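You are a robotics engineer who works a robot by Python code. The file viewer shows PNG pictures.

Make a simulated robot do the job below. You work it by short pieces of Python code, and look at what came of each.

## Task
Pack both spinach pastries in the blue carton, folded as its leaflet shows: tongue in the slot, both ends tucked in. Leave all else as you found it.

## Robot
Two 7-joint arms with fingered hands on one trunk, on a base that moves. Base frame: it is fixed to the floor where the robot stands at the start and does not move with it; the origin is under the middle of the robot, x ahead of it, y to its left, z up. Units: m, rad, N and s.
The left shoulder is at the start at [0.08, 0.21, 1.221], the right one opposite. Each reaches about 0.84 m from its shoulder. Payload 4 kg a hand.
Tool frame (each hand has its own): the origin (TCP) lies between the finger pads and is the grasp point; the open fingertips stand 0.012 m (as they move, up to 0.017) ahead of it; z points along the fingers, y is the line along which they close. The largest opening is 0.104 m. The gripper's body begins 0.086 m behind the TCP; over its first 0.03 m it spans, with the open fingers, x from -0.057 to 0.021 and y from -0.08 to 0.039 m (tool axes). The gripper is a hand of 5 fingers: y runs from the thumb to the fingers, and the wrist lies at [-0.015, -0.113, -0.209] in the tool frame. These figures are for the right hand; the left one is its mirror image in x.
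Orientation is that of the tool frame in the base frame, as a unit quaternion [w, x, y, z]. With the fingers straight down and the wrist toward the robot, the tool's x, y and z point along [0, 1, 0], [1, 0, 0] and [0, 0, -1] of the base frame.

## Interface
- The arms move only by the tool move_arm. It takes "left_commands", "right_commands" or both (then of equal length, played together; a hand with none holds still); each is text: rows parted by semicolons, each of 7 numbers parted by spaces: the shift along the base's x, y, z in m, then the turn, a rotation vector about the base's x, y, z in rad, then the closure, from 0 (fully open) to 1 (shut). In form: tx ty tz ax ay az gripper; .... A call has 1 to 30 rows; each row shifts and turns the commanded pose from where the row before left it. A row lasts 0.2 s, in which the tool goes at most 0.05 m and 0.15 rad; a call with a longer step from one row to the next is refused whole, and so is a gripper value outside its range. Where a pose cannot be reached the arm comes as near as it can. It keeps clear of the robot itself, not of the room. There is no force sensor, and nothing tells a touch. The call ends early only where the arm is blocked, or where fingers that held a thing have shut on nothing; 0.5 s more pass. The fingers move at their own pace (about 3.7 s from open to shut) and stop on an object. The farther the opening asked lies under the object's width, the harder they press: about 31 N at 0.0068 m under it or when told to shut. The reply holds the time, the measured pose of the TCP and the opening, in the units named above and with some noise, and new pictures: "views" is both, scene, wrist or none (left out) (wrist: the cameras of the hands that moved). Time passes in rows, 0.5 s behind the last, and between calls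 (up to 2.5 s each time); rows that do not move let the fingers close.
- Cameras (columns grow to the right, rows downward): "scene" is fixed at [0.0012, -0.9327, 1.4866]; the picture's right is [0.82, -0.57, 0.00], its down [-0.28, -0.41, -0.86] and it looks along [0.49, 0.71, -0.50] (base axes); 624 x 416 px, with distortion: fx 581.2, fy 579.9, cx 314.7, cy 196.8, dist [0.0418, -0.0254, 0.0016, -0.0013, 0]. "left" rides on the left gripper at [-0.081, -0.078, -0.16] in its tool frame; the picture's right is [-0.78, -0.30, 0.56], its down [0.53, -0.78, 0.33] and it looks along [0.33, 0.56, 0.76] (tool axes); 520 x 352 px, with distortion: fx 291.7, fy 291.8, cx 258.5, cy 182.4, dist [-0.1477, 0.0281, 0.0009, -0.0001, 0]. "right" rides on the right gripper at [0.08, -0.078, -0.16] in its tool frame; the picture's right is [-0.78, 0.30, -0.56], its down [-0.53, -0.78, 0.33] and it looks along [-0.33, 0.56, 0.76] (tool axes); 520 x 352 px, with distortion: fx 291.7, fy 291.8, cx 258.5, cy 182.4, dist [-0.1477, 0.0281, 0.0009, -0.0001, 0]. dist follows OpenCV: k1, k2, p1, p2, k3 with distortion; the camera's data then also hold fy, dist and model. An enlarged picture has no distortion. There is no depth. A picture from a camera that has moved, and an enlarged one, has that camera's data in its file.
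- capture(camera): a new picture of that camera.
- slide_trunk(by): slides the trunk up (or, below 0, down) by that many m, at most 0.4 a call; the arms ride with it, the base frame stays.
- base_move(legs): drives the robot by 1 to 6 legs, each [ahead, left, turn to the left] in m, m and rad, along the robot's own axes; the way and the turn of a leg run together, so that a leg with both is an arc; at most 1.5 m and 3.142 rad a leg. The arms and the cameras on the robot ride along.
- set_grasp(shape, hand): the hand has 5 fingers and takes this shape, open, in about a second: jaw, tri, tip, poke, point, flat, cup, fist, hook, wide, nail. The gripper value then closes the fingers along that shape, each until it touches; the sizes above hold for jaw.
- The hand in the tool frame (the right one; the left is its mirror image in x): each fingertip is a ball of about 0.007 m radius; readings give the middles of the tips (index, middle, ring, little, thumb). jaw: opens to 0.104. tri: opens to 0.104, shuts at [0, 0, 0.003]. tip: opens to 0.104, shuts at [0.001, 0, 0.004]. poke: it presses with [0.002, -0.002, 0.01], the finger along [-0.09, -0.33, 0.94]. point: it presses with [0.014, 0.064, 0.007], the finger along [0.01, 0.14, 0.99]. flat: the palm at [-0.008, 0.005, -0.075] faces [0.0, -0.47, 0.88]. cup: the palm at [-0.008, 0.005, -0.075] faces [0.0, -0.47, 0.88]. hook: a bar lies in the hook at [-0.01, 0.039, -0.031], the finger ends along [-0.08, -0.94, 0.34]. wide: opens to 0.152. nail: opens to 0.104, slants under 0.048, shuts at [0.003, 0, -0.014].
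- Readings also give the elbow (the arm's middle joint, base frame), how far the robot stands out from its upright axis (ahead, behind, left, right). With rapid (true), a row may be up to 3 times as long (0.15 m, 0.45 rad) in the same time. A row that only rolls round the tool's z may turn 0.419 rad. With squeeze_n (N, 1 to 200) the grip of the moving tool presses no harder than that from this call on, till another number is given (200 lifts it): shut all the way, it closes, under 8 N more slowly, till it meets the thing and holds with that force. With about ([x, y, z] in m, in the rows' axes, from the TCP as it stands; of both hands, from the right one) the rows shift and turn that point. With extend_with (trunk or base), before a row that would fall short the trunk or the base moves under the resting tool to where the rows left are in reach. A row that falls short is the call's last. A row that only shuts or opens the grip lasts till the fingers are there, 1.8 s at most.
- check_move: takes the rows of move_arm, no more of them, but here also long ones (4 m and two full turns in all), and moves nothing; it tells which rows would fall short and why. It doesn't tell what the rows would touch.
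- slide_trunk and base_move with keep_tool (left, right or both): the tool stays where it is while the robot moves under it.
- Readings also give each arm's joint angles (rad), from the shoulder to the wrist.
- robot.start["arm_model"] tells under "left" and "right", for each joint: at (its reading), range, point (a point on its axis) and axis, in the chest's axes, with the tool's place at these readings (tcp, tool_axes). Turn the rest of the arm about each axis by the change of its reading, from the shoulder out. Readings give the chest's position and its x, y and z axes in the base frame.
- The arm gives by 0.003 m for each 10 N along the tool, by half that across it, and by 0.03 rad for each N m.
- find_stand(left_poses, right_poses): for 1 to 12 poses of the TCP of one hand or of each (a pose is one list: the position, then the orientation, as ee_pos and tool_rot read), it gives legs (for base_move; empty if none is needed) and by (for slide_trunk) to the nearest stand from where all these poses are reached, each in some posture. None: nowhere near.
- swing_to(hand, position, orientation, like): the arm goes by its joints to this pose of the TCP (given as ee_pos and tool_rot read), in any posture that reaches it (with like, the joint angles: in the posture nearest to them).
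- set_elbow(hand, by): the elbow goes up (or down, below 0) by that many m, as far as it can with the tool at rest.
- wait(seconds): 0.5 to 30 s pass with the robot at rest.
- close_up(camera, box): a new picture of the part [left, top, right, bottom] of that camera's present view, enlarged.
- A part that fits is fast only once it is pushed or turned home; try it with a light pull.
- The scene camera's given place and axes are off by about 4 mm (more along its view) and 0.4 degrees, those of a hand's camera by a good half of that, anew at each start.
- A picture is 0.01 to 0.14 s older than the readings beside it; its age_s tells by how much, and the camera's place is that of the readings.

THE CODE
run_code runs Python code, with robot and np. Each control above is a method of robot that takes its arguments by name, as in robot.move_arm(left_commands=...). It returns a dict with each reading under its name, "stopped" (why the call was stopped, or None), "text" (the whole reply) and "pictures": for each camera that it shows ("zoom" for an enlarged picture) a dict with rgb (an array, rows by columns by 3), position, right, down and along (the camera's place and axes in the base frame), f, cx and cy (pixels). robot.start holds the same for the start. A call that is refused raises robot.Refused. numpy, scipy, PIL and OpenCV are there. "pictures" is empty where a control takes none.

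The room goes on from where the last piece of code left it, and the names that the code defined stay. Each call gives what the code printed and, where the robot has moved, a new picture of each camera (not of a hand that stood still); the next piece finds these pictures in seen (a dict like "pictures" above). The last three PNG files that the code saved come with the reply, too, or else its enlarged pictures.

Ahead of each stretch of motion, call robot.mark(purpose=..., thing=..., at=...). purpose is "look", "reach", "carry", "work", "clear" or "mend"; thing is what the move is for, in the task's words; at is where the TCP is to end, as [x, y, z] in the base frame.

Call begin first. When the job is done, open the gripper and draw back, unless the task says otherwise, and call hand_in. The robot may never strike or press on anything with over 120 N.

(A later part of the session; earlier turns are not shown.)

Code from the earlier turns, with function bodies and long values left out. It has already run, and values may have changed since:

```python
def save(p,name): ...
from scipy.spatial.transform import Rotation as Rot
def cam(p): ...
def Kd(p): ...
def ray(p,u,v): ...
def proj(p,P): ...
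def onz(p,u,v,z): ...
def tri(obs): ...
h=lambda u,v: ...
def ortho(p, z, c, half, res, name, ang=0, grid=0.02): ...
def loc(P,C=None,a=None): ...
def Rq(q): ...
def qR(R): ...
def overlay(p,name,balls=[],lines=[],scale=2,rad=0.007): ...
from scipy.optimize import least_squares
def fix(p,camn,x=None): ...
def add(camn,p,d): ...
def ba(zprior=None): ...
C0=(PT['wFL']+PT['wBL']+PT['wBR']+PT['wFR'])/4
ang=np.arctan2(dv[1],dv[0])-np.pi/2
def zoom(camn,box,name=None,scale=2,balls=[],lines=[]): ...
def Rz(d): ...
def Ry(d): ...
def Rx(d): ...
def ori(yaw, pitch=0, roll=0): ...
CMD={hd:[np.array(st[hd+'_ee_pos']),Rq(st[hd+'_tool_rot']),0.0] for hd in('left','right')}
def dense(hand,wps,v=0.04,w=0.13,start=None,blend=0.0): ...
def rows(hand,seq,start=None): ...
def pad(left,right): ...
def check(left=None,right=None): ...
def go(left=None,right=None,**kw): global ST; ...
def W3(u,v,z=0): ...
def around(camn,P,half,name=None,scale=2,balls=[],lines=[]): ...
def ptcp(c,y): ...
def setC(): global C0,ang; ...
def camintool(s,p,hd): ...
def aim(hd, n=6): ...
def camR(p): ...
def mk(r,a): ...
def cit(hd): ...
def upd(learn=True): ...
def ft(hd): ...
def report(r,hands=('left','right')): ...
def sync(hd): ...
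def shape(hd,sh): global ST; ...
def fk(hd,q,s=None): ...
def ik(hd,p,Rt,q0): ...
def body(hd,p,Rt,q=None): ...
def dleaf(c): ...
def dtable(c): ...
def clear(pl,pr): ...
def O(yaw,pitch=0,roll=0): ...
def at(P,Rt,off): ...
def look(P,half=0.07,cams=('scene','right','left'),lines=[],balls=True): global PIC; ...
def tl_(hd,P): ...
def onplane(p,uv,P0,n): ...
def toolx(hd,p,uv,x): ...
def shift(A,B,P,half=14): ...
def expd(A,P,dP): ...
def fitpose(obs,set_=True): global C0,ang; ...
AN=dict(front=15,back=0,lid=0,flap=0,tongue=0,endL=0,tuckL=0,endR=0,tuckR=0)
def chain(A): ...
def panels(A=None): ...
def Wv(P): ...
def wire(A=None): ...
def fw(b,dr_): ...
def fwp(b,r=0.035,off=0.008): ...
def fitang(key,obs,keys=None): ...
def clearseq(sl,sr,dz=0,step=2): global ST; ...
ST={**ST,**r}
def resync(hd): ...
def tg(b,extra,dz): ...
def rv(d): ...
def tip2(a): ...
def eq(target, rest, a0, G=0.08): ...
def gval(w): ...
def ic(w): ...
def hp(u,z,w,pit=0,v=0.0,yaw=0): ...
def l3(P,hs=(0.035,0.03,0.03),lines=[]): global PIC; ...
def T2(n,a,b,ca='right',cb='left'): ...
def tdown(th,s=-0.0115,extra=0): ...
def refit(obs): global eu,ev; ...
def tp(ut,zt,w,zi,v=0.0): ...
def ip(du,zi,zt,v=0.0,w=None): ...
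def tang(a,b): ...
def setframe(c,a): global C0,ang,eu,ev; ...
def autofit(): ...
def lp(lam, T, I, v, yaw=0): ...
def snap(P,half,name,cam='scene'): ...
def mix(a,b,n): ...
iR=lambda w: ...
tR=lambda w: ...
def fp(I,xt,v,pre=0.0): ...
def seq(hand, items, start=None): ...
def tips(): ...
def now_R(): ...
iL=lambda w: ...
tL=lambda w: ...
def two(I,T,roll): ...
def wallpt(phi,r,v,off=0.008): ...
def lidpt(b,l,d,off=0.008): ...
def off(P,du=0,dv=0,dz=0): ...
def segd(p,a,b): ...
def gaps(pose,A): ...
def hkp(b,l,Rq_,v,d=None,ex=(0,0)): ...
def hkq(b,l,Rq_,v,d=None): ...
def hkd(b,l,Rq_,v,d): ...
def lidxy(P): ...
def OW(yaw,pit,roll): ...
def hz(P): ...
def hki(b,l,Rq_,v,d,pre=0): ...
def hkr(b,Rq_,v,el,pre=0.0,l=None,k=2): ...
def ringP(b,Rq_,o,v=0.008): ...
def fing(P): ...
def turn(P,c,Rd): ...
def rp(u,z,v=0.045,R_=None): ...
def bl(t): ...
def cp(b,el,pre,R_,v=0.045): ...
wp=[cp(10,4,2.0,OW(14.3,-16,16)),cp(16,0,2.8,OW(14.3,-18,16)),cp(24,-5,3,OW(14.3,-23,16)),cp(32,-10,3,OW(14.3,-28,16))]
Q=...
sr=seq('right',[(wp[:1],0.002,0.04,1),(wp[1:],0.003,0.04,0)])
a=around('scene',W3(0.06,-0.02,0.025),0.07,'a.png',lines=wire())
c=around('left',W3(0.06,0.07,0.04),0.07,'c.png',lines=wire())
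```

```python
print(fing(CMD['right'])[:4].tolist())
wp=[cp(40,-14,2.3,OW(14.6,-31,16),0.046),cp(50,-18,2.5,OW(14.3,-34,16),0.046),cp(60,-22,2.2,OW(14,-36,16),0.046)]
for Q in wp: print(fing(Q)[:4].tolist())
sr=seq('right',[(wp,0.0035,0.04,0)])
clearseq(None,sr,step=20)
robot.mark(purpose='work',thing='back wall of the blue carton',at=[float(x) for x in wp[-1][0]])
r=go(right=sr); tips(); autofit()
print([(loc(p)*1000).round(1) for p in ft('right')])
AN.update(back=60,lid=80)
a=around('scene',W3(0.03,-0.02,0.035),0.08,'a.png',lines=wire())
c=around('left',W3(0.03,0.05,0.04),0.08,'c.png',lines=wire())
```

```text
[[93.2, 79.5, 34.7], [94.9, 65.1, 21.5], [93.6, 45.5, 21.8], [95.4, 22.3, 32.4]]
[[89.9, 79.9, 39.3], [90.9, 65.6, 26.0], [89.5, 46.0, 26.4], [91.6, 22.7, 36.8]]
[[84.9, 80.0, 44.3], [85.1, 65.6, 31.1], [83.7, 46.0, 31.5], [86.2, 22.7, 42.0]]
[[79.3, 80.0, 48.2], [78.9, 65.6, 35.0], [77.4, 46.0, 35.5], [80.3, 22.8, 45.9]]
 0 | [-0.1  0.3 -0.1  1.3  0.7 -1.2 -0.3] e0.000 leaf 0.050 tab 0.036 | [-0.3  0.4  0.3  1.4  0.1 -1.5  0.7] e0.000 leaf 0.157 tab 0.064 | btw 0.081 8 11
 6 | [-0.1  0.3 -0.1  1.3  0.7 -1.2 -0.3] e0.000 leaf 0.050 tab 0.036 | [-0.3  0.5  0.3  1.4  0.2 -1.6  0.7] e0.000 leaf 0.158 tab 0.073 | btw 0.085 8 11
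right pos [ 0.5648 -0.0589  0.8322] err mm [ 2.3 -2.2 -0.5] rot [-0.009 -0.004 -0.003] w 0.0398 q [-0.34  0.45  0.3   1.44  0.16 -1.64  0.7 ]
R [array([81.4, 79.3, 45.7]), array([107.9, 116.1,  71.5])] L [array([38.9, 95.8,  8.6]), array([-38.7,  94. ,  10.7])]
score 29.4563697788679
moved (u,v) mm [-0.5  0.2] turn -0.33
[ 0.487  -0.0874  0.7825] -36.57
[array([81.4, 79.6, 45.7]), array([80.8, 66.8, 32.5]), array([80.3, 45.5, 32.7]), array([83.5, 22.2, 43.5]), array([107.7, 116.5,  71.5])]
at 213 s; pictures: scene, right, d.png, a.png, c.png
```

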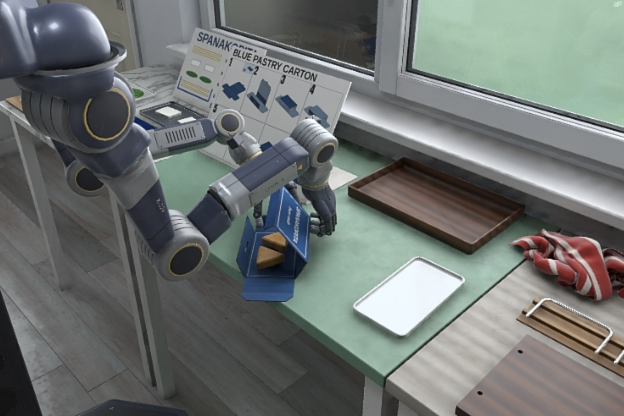

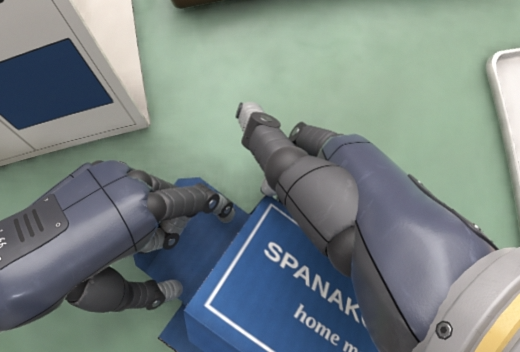

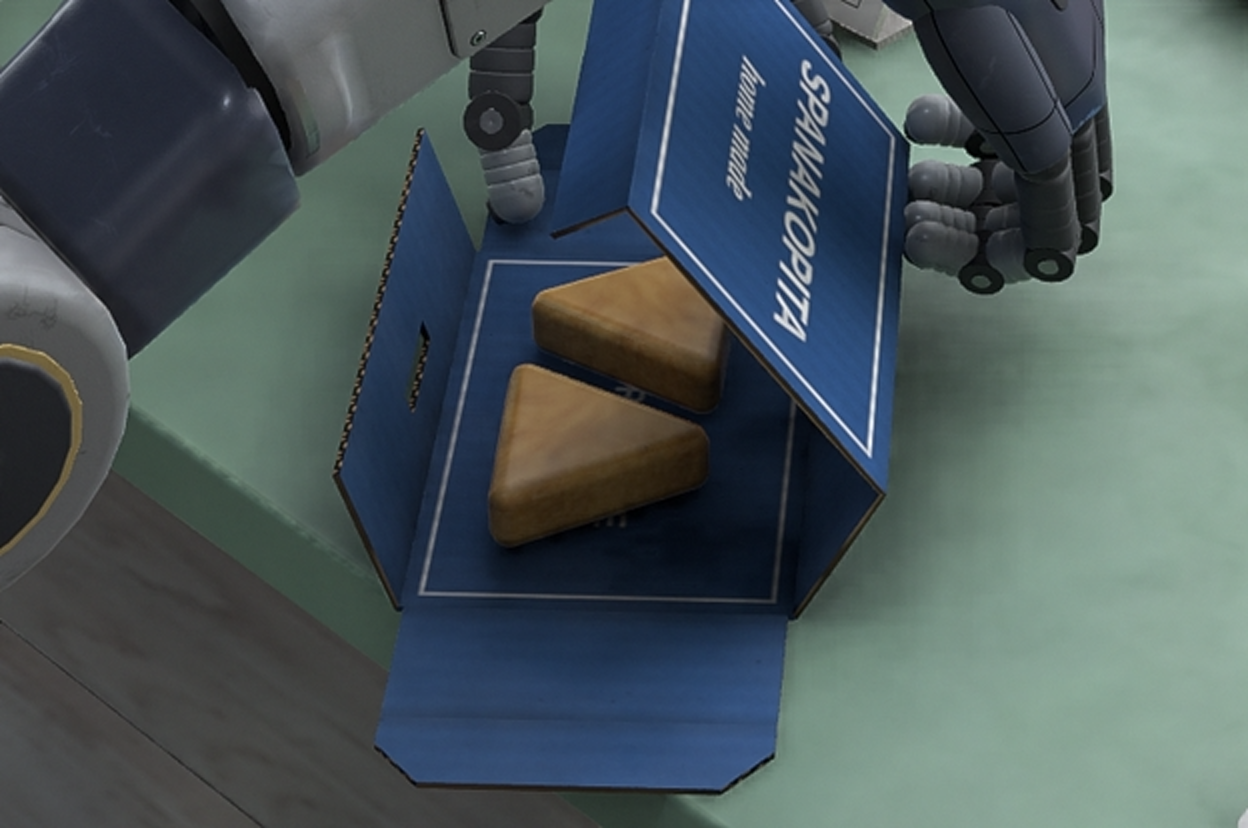

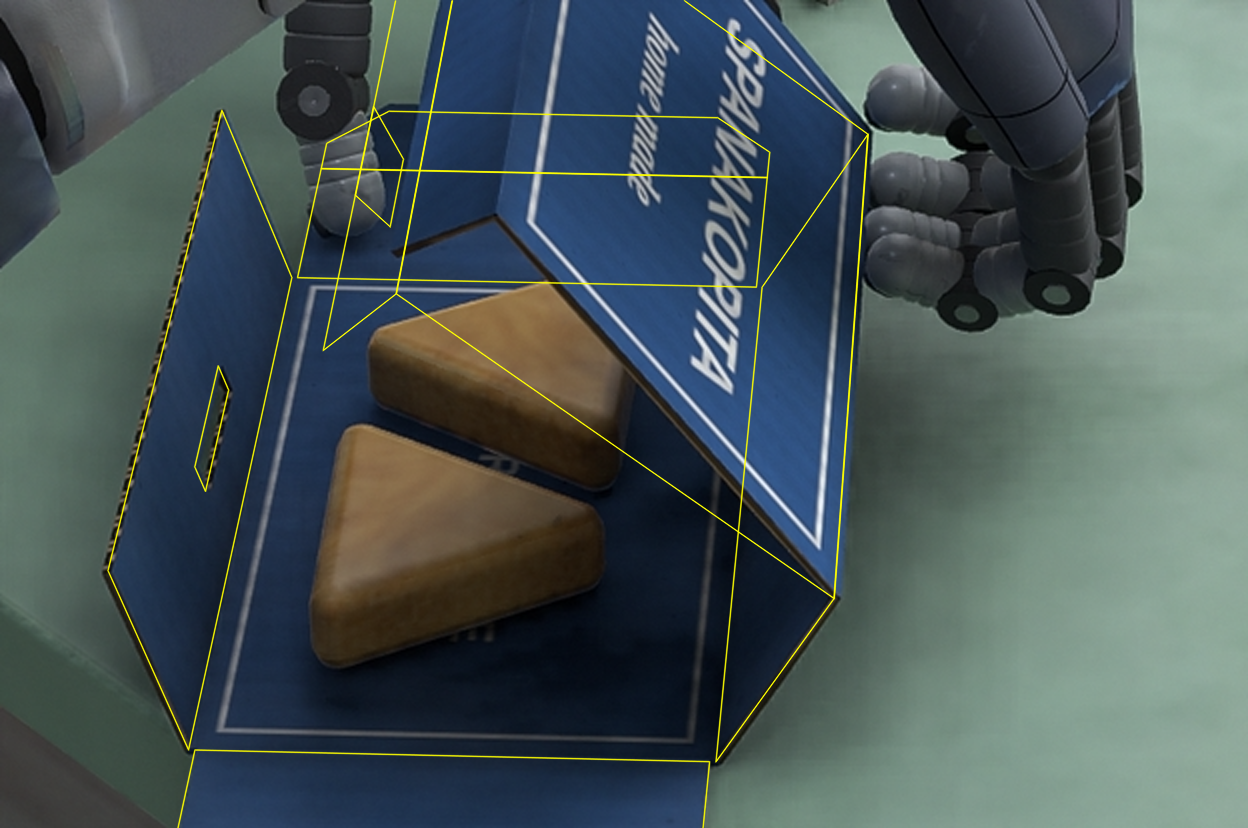

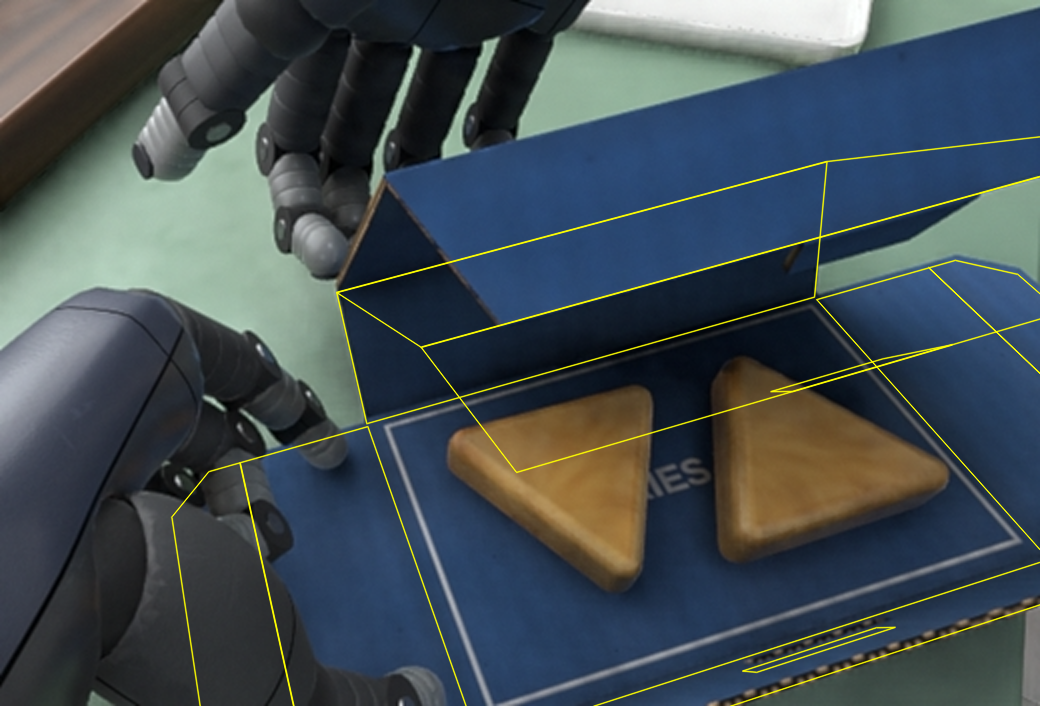

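```python
fitang(None,[(a,(835,599),'back',2),(a,(496,215),'lid',2),(c,(386,178),'lid',1)],['back','lid'])
def fp(b,al,nm,R_,v=0.046):
    q=lidpt(b,0,al*1e-3,nm*1e-3)*1000; return rp(q[0],q[1],v,R_)
Rr=OW(14.5,-36,16)
wp=[fp(68,-0.7,6.3,Rr),fp(76,-2.2,6.7,Rr),fp(85,-3.6,7,Rr)]
for Q in wp: print(fing(Q)[:4].tolist())
sr=seq('right',[(wp,0.0035,0.04,0)])
clearseq(None,sr,step=20)
robot.mark(purpose='work',thing='back wall of the blue carton',at=[float(x) for x in wp[-1][0]])
r=go(right=sr); tips()
print([(loc(p)*1000).round(1) for p in ft('right')])
AN.update(back=85,lid=71)
l3(W3(0.0,0,0.035),(0.085,0.1,0.1),lines=wire())
```

```text
{'back': 60.0, 'lid': 65.5} [-0.3 -0.2  0.3 -0.2 -0.9  0.6]
[[73.6, 79.9, 50.2], [73.4, 65.6, 37.0], [72.0, 46.0, 37.4], [75.0, 22.7, 47.7]]
[[68.1, 79.9, 51.4], [67.9, 65.6, 38.1], [66.5, 46.0, 38.6], [69.5, 22.7, 48.9]]
[[61.9, 79.9, 52.1], [61.6, 65.6, 38.8], [60.3, 46.0, 39.3], [63.3, 22.7, 49.6]]
 0 | [-0.1  0.3 -0.1  1.3  0.7 -1.2 -0.3] e0.000 leaf 0.050 tab 0.036 | [-0.3  0.4  0.3  1.4  0.2 -1.6  0.7] e0.000 leaf 0.158 tab 0.074 | btw 0.085 8 11
 5 | [-0.1  0.3 -0.1  1.3  0.7 -1.2 -0.3] e0.000 leaf 0.050 tab 0.036 | [-0.4  0.4  0.3  1.5  0.2 -1.6  0.7] e0.000 leaf 0.157 tab 0.077 | btw 0.082 8 8
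right pos [ 0.5495 -0.0472  0.8366] err mm [ 1.3 -0.6  0.1] rot [-0.007 -0.007 -0.004] w 0.0398 q [-0.38  0.4   0.29  1.5   0.17 -1.65  0.74]
R [array([62.2, 80. , 50.3]), array([ 88.5, 116.6,  76.4])] L [array([38.8, 95.9,  8.5]), array([-38.8,  93.7,  10.6])]
[array([62.2, 80. , 50.3]), array([61.6, 67.2, 36.9]), array([61.1, 45.9, 37. ]), array([64.3, 22.5, 47.6]), array([ 88.5, 116.6,  76.4])]
at 214 s; pictures: scene, right, a.png, b.png, c.png
```

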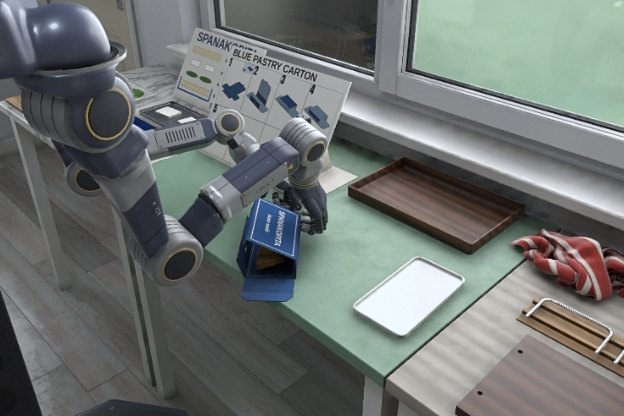

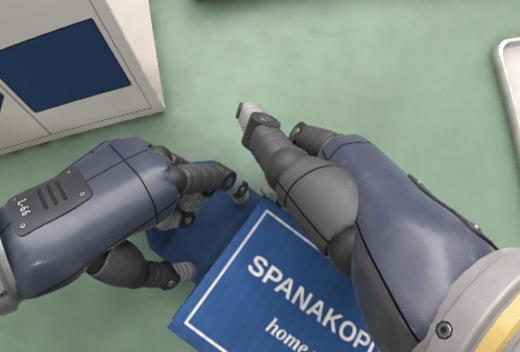

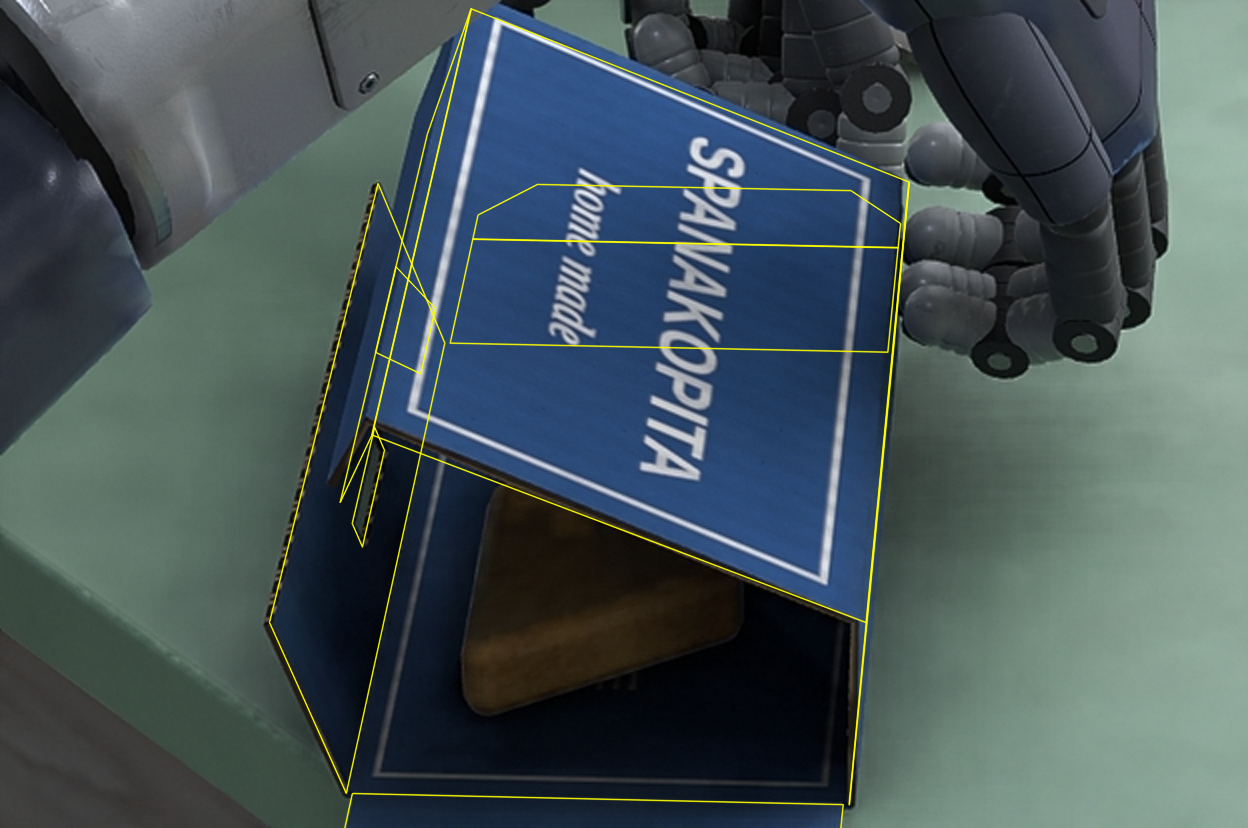

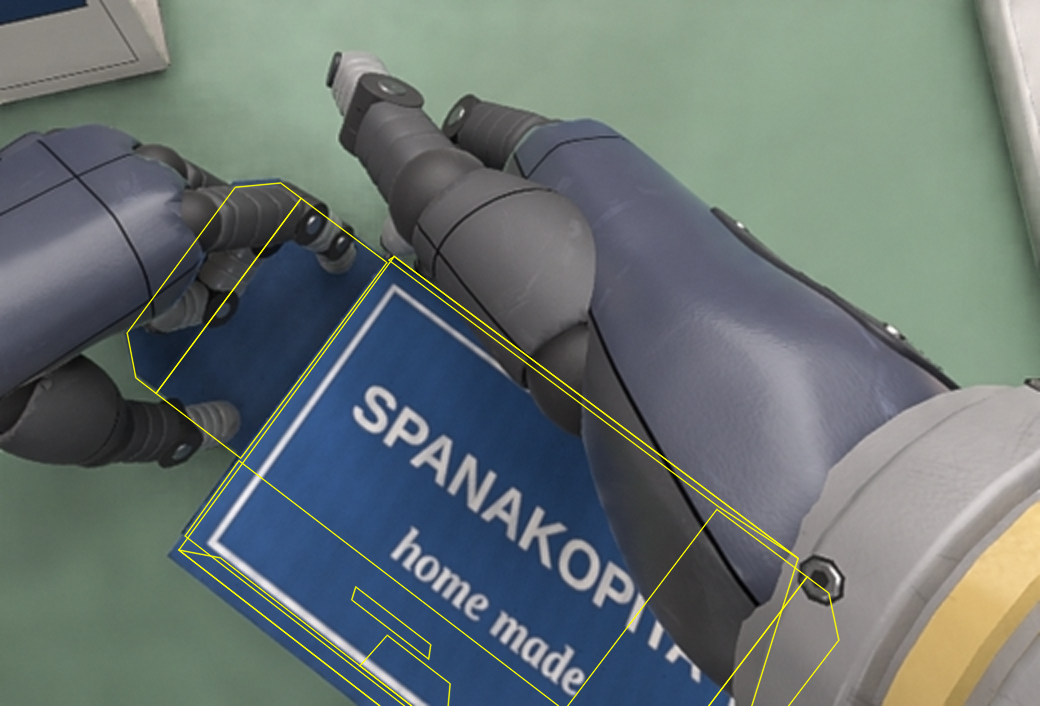

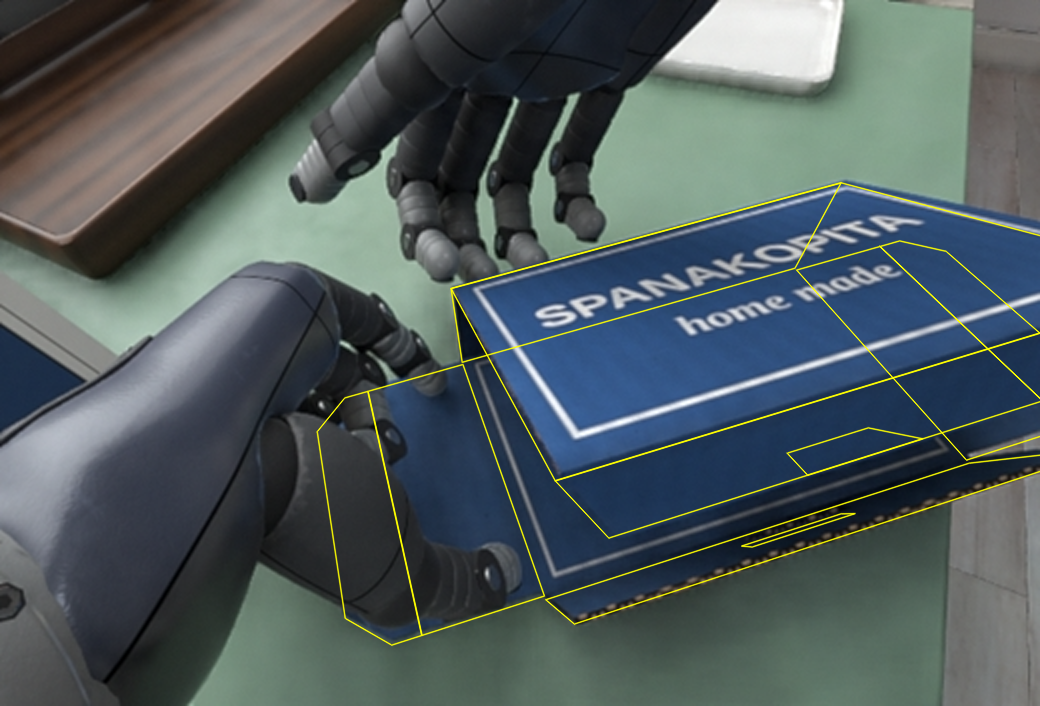

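```python
fitang(None,[(PIC['scene'],(853,622),'back',2),(PIC['scene'],(369,421),'lid',2),(PIC['left'],(559,476),'lid',1),(PIC['right'],(170,553),'lid',1),(PIC['scene'],(331,484),'flap',2)],['back','lid','flap'])
print((chain(AN)*1000).round(1))
FL=np.array(ST['left_fingertips']); P=CMD['left']; print([ (loc(P[0]+P[1].apply(FL[k]))*1000).round(1) for k in(0,4)],P[2],FL[[0,4]],iL(0.0644),tL(0.0644),gval(0.0644))
Ic=[0.036,0.0935,0.001]; dT=np.array([0.003,0.002,0.005])
def lt(T,roll=-38,I=Ic): 
    Ia=np.array([0.0388,0.0955,0.008]); d=np.array(T)-Ia; d2=d+[0,0,0.002]; d2*=np.linalg.norm(d)/np.linalg.norm(d2)
    return two(I,np.array(I)+d2,roll)
wl=[lt([-0.040,0.094,0.016],-32),lt([-0.055,0.094,0.02],-35),lt([-0.069,0.092,0.021]),lt([-0.069,0.076,0.022])]
wl2=[lt(wallpt(f,0.027,0.075)) for f in(80,88,96,104)]
print([round(w[2],3) for w in wl+wl2])
sl=seq('left',[(wl[:3],0.006,0.06,1),(wl[3:],0.006,0.06,1),(wl2,0.003,0.03,1)])
clearseq(sl,None,step=3); check(sl)
```

```text
{'back': 87.5, 'lid': 66.5, 'flap': 92.6} [ 0.6 -0.1 -0.1 -0.2 -0.4  0.   0.7  1.2 -0.1  0.3]
[[ 49.7  -1. ]
 [ 51.6  43.7]
 [-40.2  88.5]
 [-50.5  64.6]
 [-42.7  56.6]]
[array([35.7, 94.1, -4. ]), array([-41.7,  92. ,   0.2])] 0.39516908212560375 [[ 0.0001  0.0384  0.0037]
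 [-0.0002 -0.0392  0.0026]] [0.     0.0388 0.004 ] [ 0.     -0.039   0.0035] 0.37777777777777777
[np.float64(0.364), np.float64(0.216), np.float64(0.08), np.float64(0.062), np.float64(0.121), np.float64(0.152), np.float64(0.186), np.float64(0.221)]
 0 | [-0.1  0.4 -0.1  1.2  0.7 -1.3 -0.3] e0.000 leaf 0.049 tab 0.039 | [-0.4  0.4  0.3  1.5  0.2 -1.6  0.7] e0.000 leaf 0.157 tab 0.077 | btw 0.080 8 8
 3 | [-0.1  0.4 -0.1  1.2  0.7 -1.4 -0.3] e0.000 leaf 0.049 tab 0.038 | [-0.4  0.4  0.3  1.5  0.2 -1.6  0.7] e0.000 leaf 0.157 tab 0.077 | btw 0.077 0 0
 6 | [-0.1  0.4 -0.   1.2  0.8 -1.4 -0.3] e0.000 leaf 0.052 tab 0.034 | [-0.4  0.4  0.3  1.5  0.2 -1.6  0.7] e0.000 leaf 0.157 tab 0.077 | btw 0.090 0 0
 9 | [-0.1  0.3 -0.   1.3  0.7 -1.3 -0.2] e0.000 leaf 0.060 tab 0.034 | [-0.4  0.4  0.3  1.5  0.2 -1.6  0.7] e0.000 leaf 0.157 tab 0.077 | btw 0.089 0 0
12 | [-0.1  0.3 -0.   1.3  0.7 -1.3 -0.1] e0.000 leaf 0.063 tab 0.034 | [-0.4  0.4  0.3  1.5  0.2 -1.6  0.7] e0.000 leaf 0.157 tab 0.077 | btw 0.083 0 0
15 | [-0.1  0.3 -0.   1.3  0.7 -1.3  0. ] e0.000 leaf 0.059 tab 0.035 | [-0.4  0.4  0.3  1.5  0.2 -1.6  0.7] e0.000 leaf 0.157 tab 0.077 | btw 0.065 0 0
16 | [-0.1  0.3 -0.   1.3  0.7 -1.3  0. ] e0.000 leaf 0.059 tab 0.035 | [-0.4  0.4  0.3  1.5  0.2 -1.6  0.7] e0.000 leaf 0.157 tab 0.077 | btw 0.065 0 0
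17 rows: every row is in reach
left fingertips at the last pose, as now bent (base frame): [[0.564, -0.03, 0.785], [0.549, 0.019, 0.829], [0.553, 0.036, 0.826], [0.557, 0.049, 0.824], [0.495, 0.001, 0.804]]
at 214 s; pictures: scene
```

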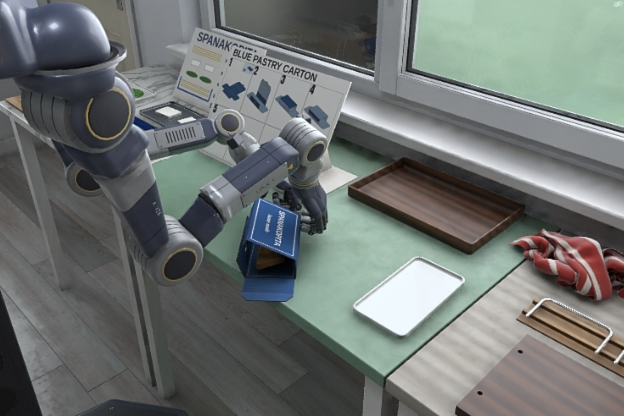

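```python
Ic=[0.0358,0.0943,-0.001]
wl=[lt([-0.040,0.094,0.016],-31,Ic),lt([-0.055,0.094,0.02],-33,Ic),lt([-0.069,0.092,0.021],-35,Ic),lt([-0.069,0.076,0.022],-35,Ic)]
wl2=[lt(wallpt(f,0.027,0.075),-35,Ic) for f in(80,88,96,104)]
sl=seq('left',[(wl[:3],0.006,0.06,1),(wl[3:],0.006,0.06,1),(wl2,0.003,0.03,1)])
robot.mark(purpose='work',thing='front wall of the blue carton',at=[float(x) for x in wl2[-1][0]])
r=go(left=sl); tips()
AN.update(front=104)
l3(W3(0.0,0,0.035),(0.085,0.1,0.1),lines=wire())
```

```text
STOPPED clock: 218.7
left_ee_pos: [0.5317, -0.0128, 0.8021]
left_tool_rot: [0.081, 0.78, 0.539, -0.307]
left_grip_width: 0.085
left_shape: tip
left_fingertips: [[-0.0003, 0.0591, 0.0021], [0.009, -0.0037, -0.0472], [0.0251, -0.0068, -0.0547], [0.0355, -0.0084, -0.0619], [0.0015, -0.05, 0.0028]]
left_joint angles: [-0.152, 0.318, -0.054, 1.374, 0.623, -1.316, 0.002]
left_elbow: [0.2232, 0.1998, 0.9302]
right_ee_pos: [0.5501, -0.0464, 0.8355]
right_tool_rot: [-0.358, 0.798, 0.485, 0.01]
right_grip_width: 0.0396
right_shape: hook
right_fingertips: [[0.0072, 0.0331, -0.0163], [-0.0098, 0.0373, -0.0108], [-0.0282, 0.0313, -0.0163], [-0.0473, 0.0221, -0.031], [0.05, 0.0482, -0.042]]
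right_joint angles: [-0.377, 0.405, 0.29, 1.504, 0.169, -1.648, 0.737]
right_elbow: [0.2413, -0.1673, 0.9396]
left joints allow a turn about the tool's z of: [1.571, -2.269]
trunk travel left (down, up): [-0.596, 0.244]
robot x, y, heading: [0.068, -0.0007, 0.009]
stands out: [0.569, 0.27, 0.283, 0.294]
chest position: [0.074, -0.0, 1.2209]
chest axes: [[1.0, 0.0017, -0.002], [-0.0017, 1.0, 0.0002], [0.002, -0.0002, 1.0]]
stopped in row 17 (left hand): the held thing left the tool; the commanded pose is now the measured one
left pos [ 0.5302 -0.0138  0.8023] err mm [-1.4 -1.   7.1] rot [-0.012 -0.018 -0.013] w 0.085 q [-0.15  0.32 -0.05  1.37  0.62 -1.32  0.  ]
R [array([62.2, 81.1, 49.6]), array([ 88.5, 117.7,  75.7])] L [array([47.5, 95.4,  6.3]), array([-57.5,  74.1,  26.9])]
at 220 s; pictures: scene, left, a.png, b.png, c.png
```

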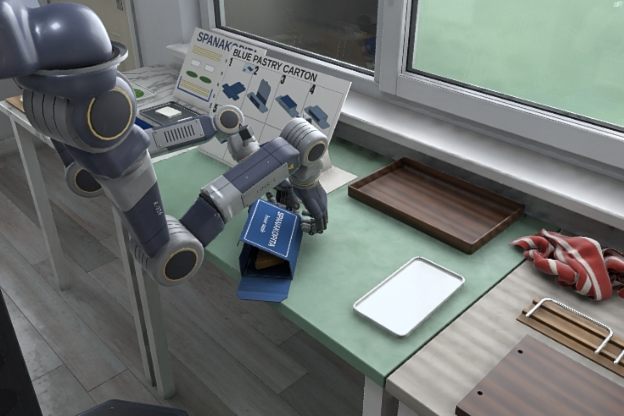

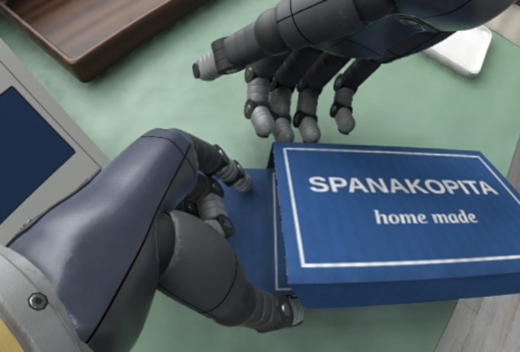

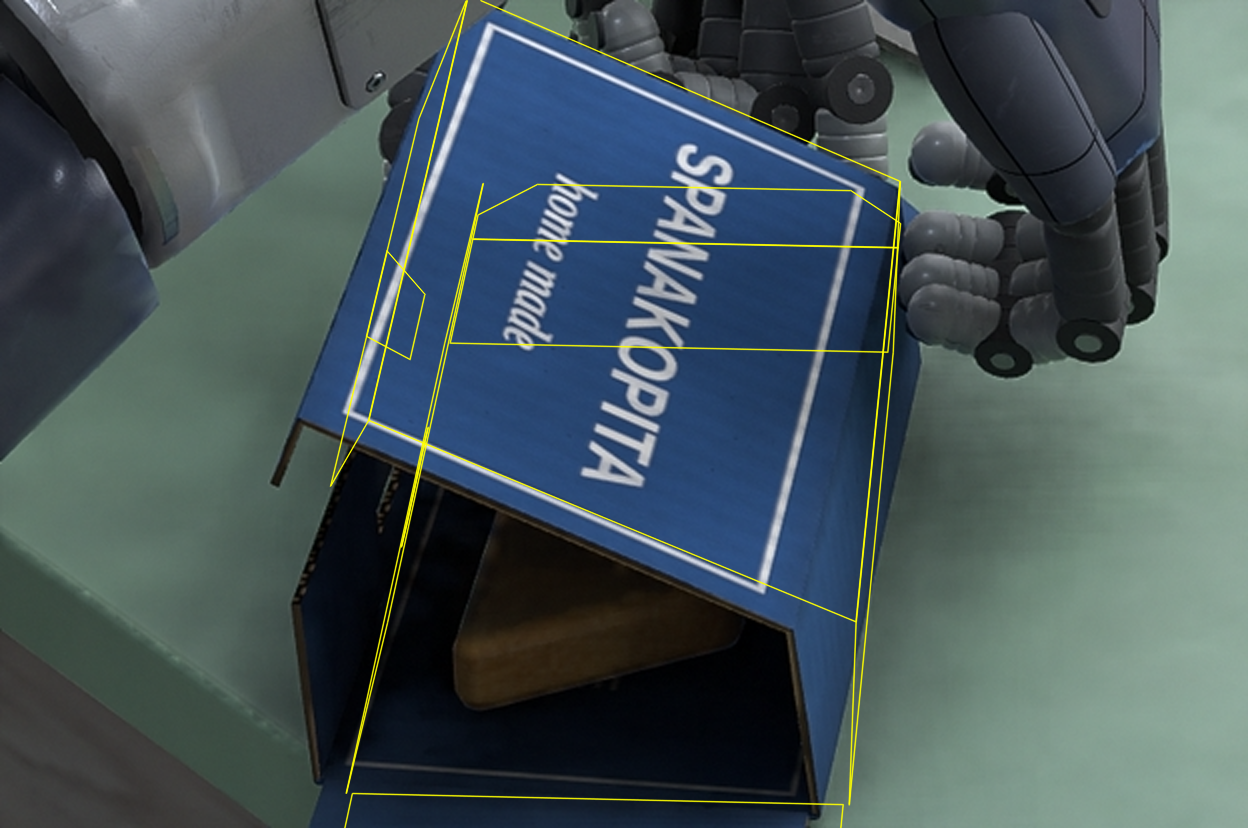

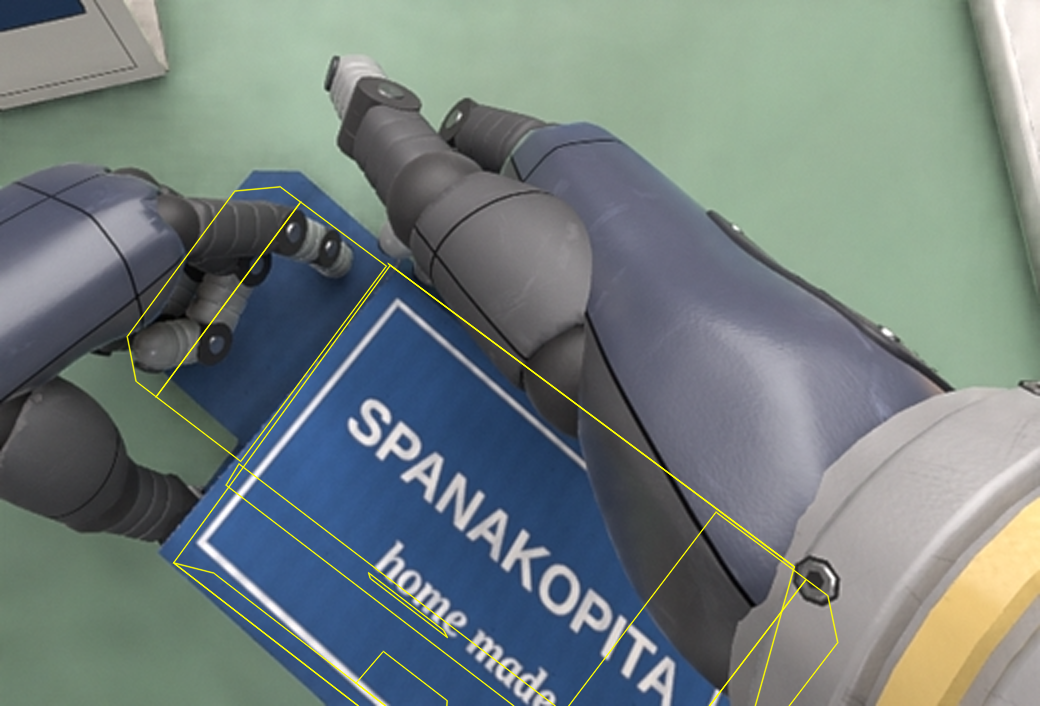

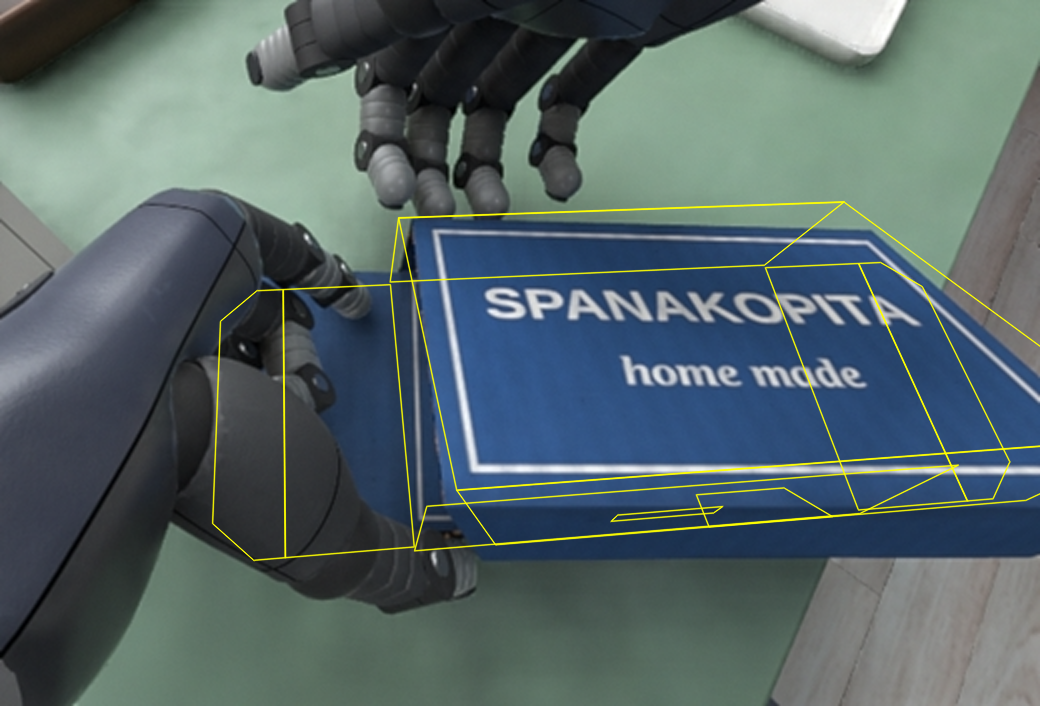

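```python
def fitall(obs,keys,apply=True):
    def res(x):
        Pn=panels(dict(zip(keys,x[3:]))); r=[]; Rz_=Rot.from_euler('z',ang+np.radians(x[2]))
        for p,uv,k,i in obs:
            p=PIC[p] if isinstance(p,str) else p
            P=C0+np.r_[x[:2]*1e-3,0]+Rz_.apply(Pn[k][i]); r+=list((proj(p,P)[0]-h(*uv))*((P-p['position'])@p['along'])/p['f']*1000)
        return np.array(r)
    s=least_squares(res,[0,0,0]+[AN[k] for k in keys]); print(s.fun.reshape(-1,2).round(1).tolist())
    AN.update({k:round(float(v),1) for k,v in zip(keys,s.x[3:])}); print({k:AN[k] for k in keys})
    setframe(C0+np.r_[s.x[:2]*1e-3,0],ang+np.radians(s.x[2]))
fitall([('scene',(318,781),'front',3),('scene',(297,603),'front',2),('scene',(815,812),'back',3),('scene',(791,629),'back',2),('scene',(301,421),'lid',2),('scene',(275,485),'flap',2),('scene',(898,189),'back',1),
 ('left',(413,222),'back',1),('left',(880,233),'back',2),('right',(161,551),'lid',1),('right',(254,171),'tuckL',3),('right',(300,173),'tuckL',4)],['front','back','lid','flap'])
print((chain(AN)*1000).round(1),(panels()['front'][1]*1000).round(1)); tips(); print([(loc(p)*1000).round(1) for p in ft('right')])
l3(W3(-0.01,0,0.035),(0.085,0.1,0.1),lines=wire())
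```

```text
[[-0.4, -0.2], [0.0, -0.0], [-0.4, 0.8], [-0.8, 0.5], [-0.5, -0.3], [-0.0, 0.1], [-0.5, 0.5], [-0.9, -1.0], [-4.4, 0.0], [0.6, 0.8], [1.3, 1.3], [1.1, 0.2]]
{'front': 88.6, 'back': 95.5, 'lid': 60.1, 'flap': 94.3}
moved (u,v) mm [-0.5 -0.2] turn -4.43
[ 0.4865 -0.0873  0.7825] -41.0
[[ 49.7  -1. ]
 [ 45.4  43.5]
 [-47.7  85.7]
 [-56.6  61.3]
 [-48.3  53.8]] [-50.8  79.7  42.3]
R [array([56.2, 85.9, 49.6]), array([ 79.6, 124.5,  75.7])] L [array([40.5, 99.1,  6.3]), array([-62.6,  69.7,  26.9])]
[array([56.2, 85.9, 49.6]), array([57.7, 72.7, 37. ]), array([58.5, 52.6, 37.7]), array([62.8, 28.8, 46.9]), array([ 79.6, 124.5,  75.7])]
at 220 s; pictures: a.png, b.png, c.png
```

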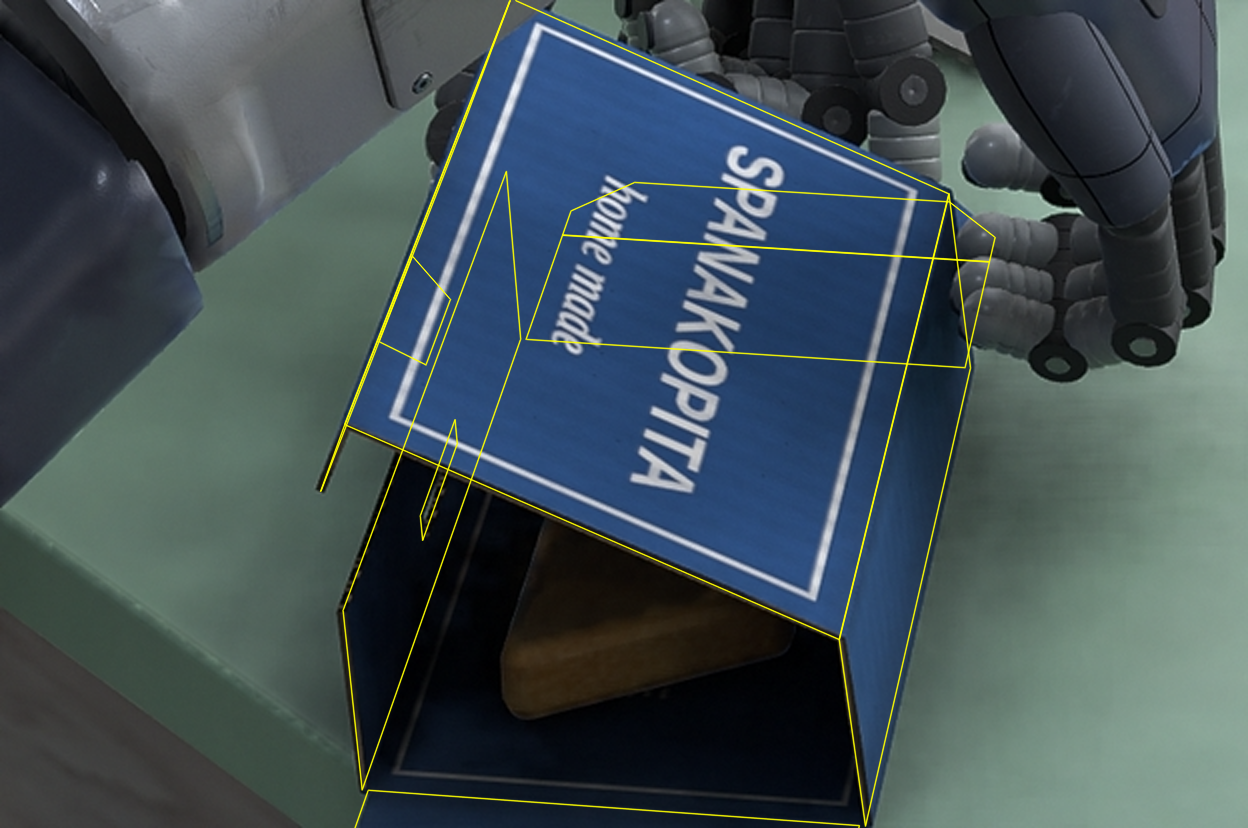

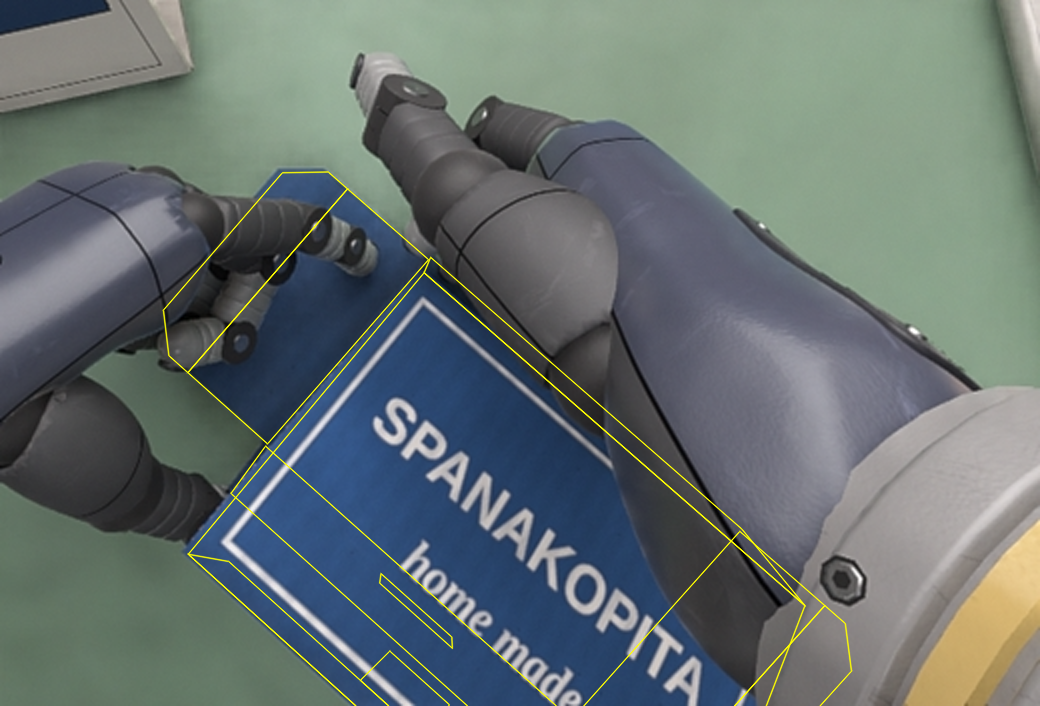

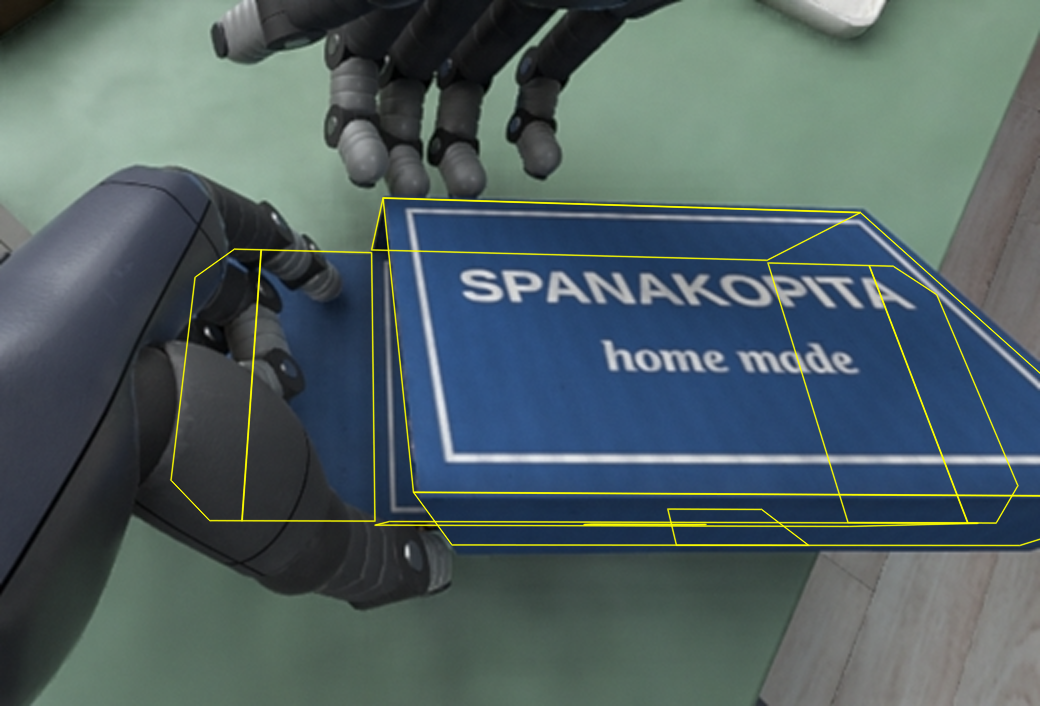

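```python
a=around('scene',W3(0.05,0.055,0.035),0.025,'a.png')
b=around('right',W3(-0.05,0.08,0.04),0.04,'b.png',lines=wire())
c=around('left',W3(-0.055,0.075,0.04),0.03,'c.png',lines=wire())
```

```text
at 220 s; pictures: a.png, b.png, c.png
```

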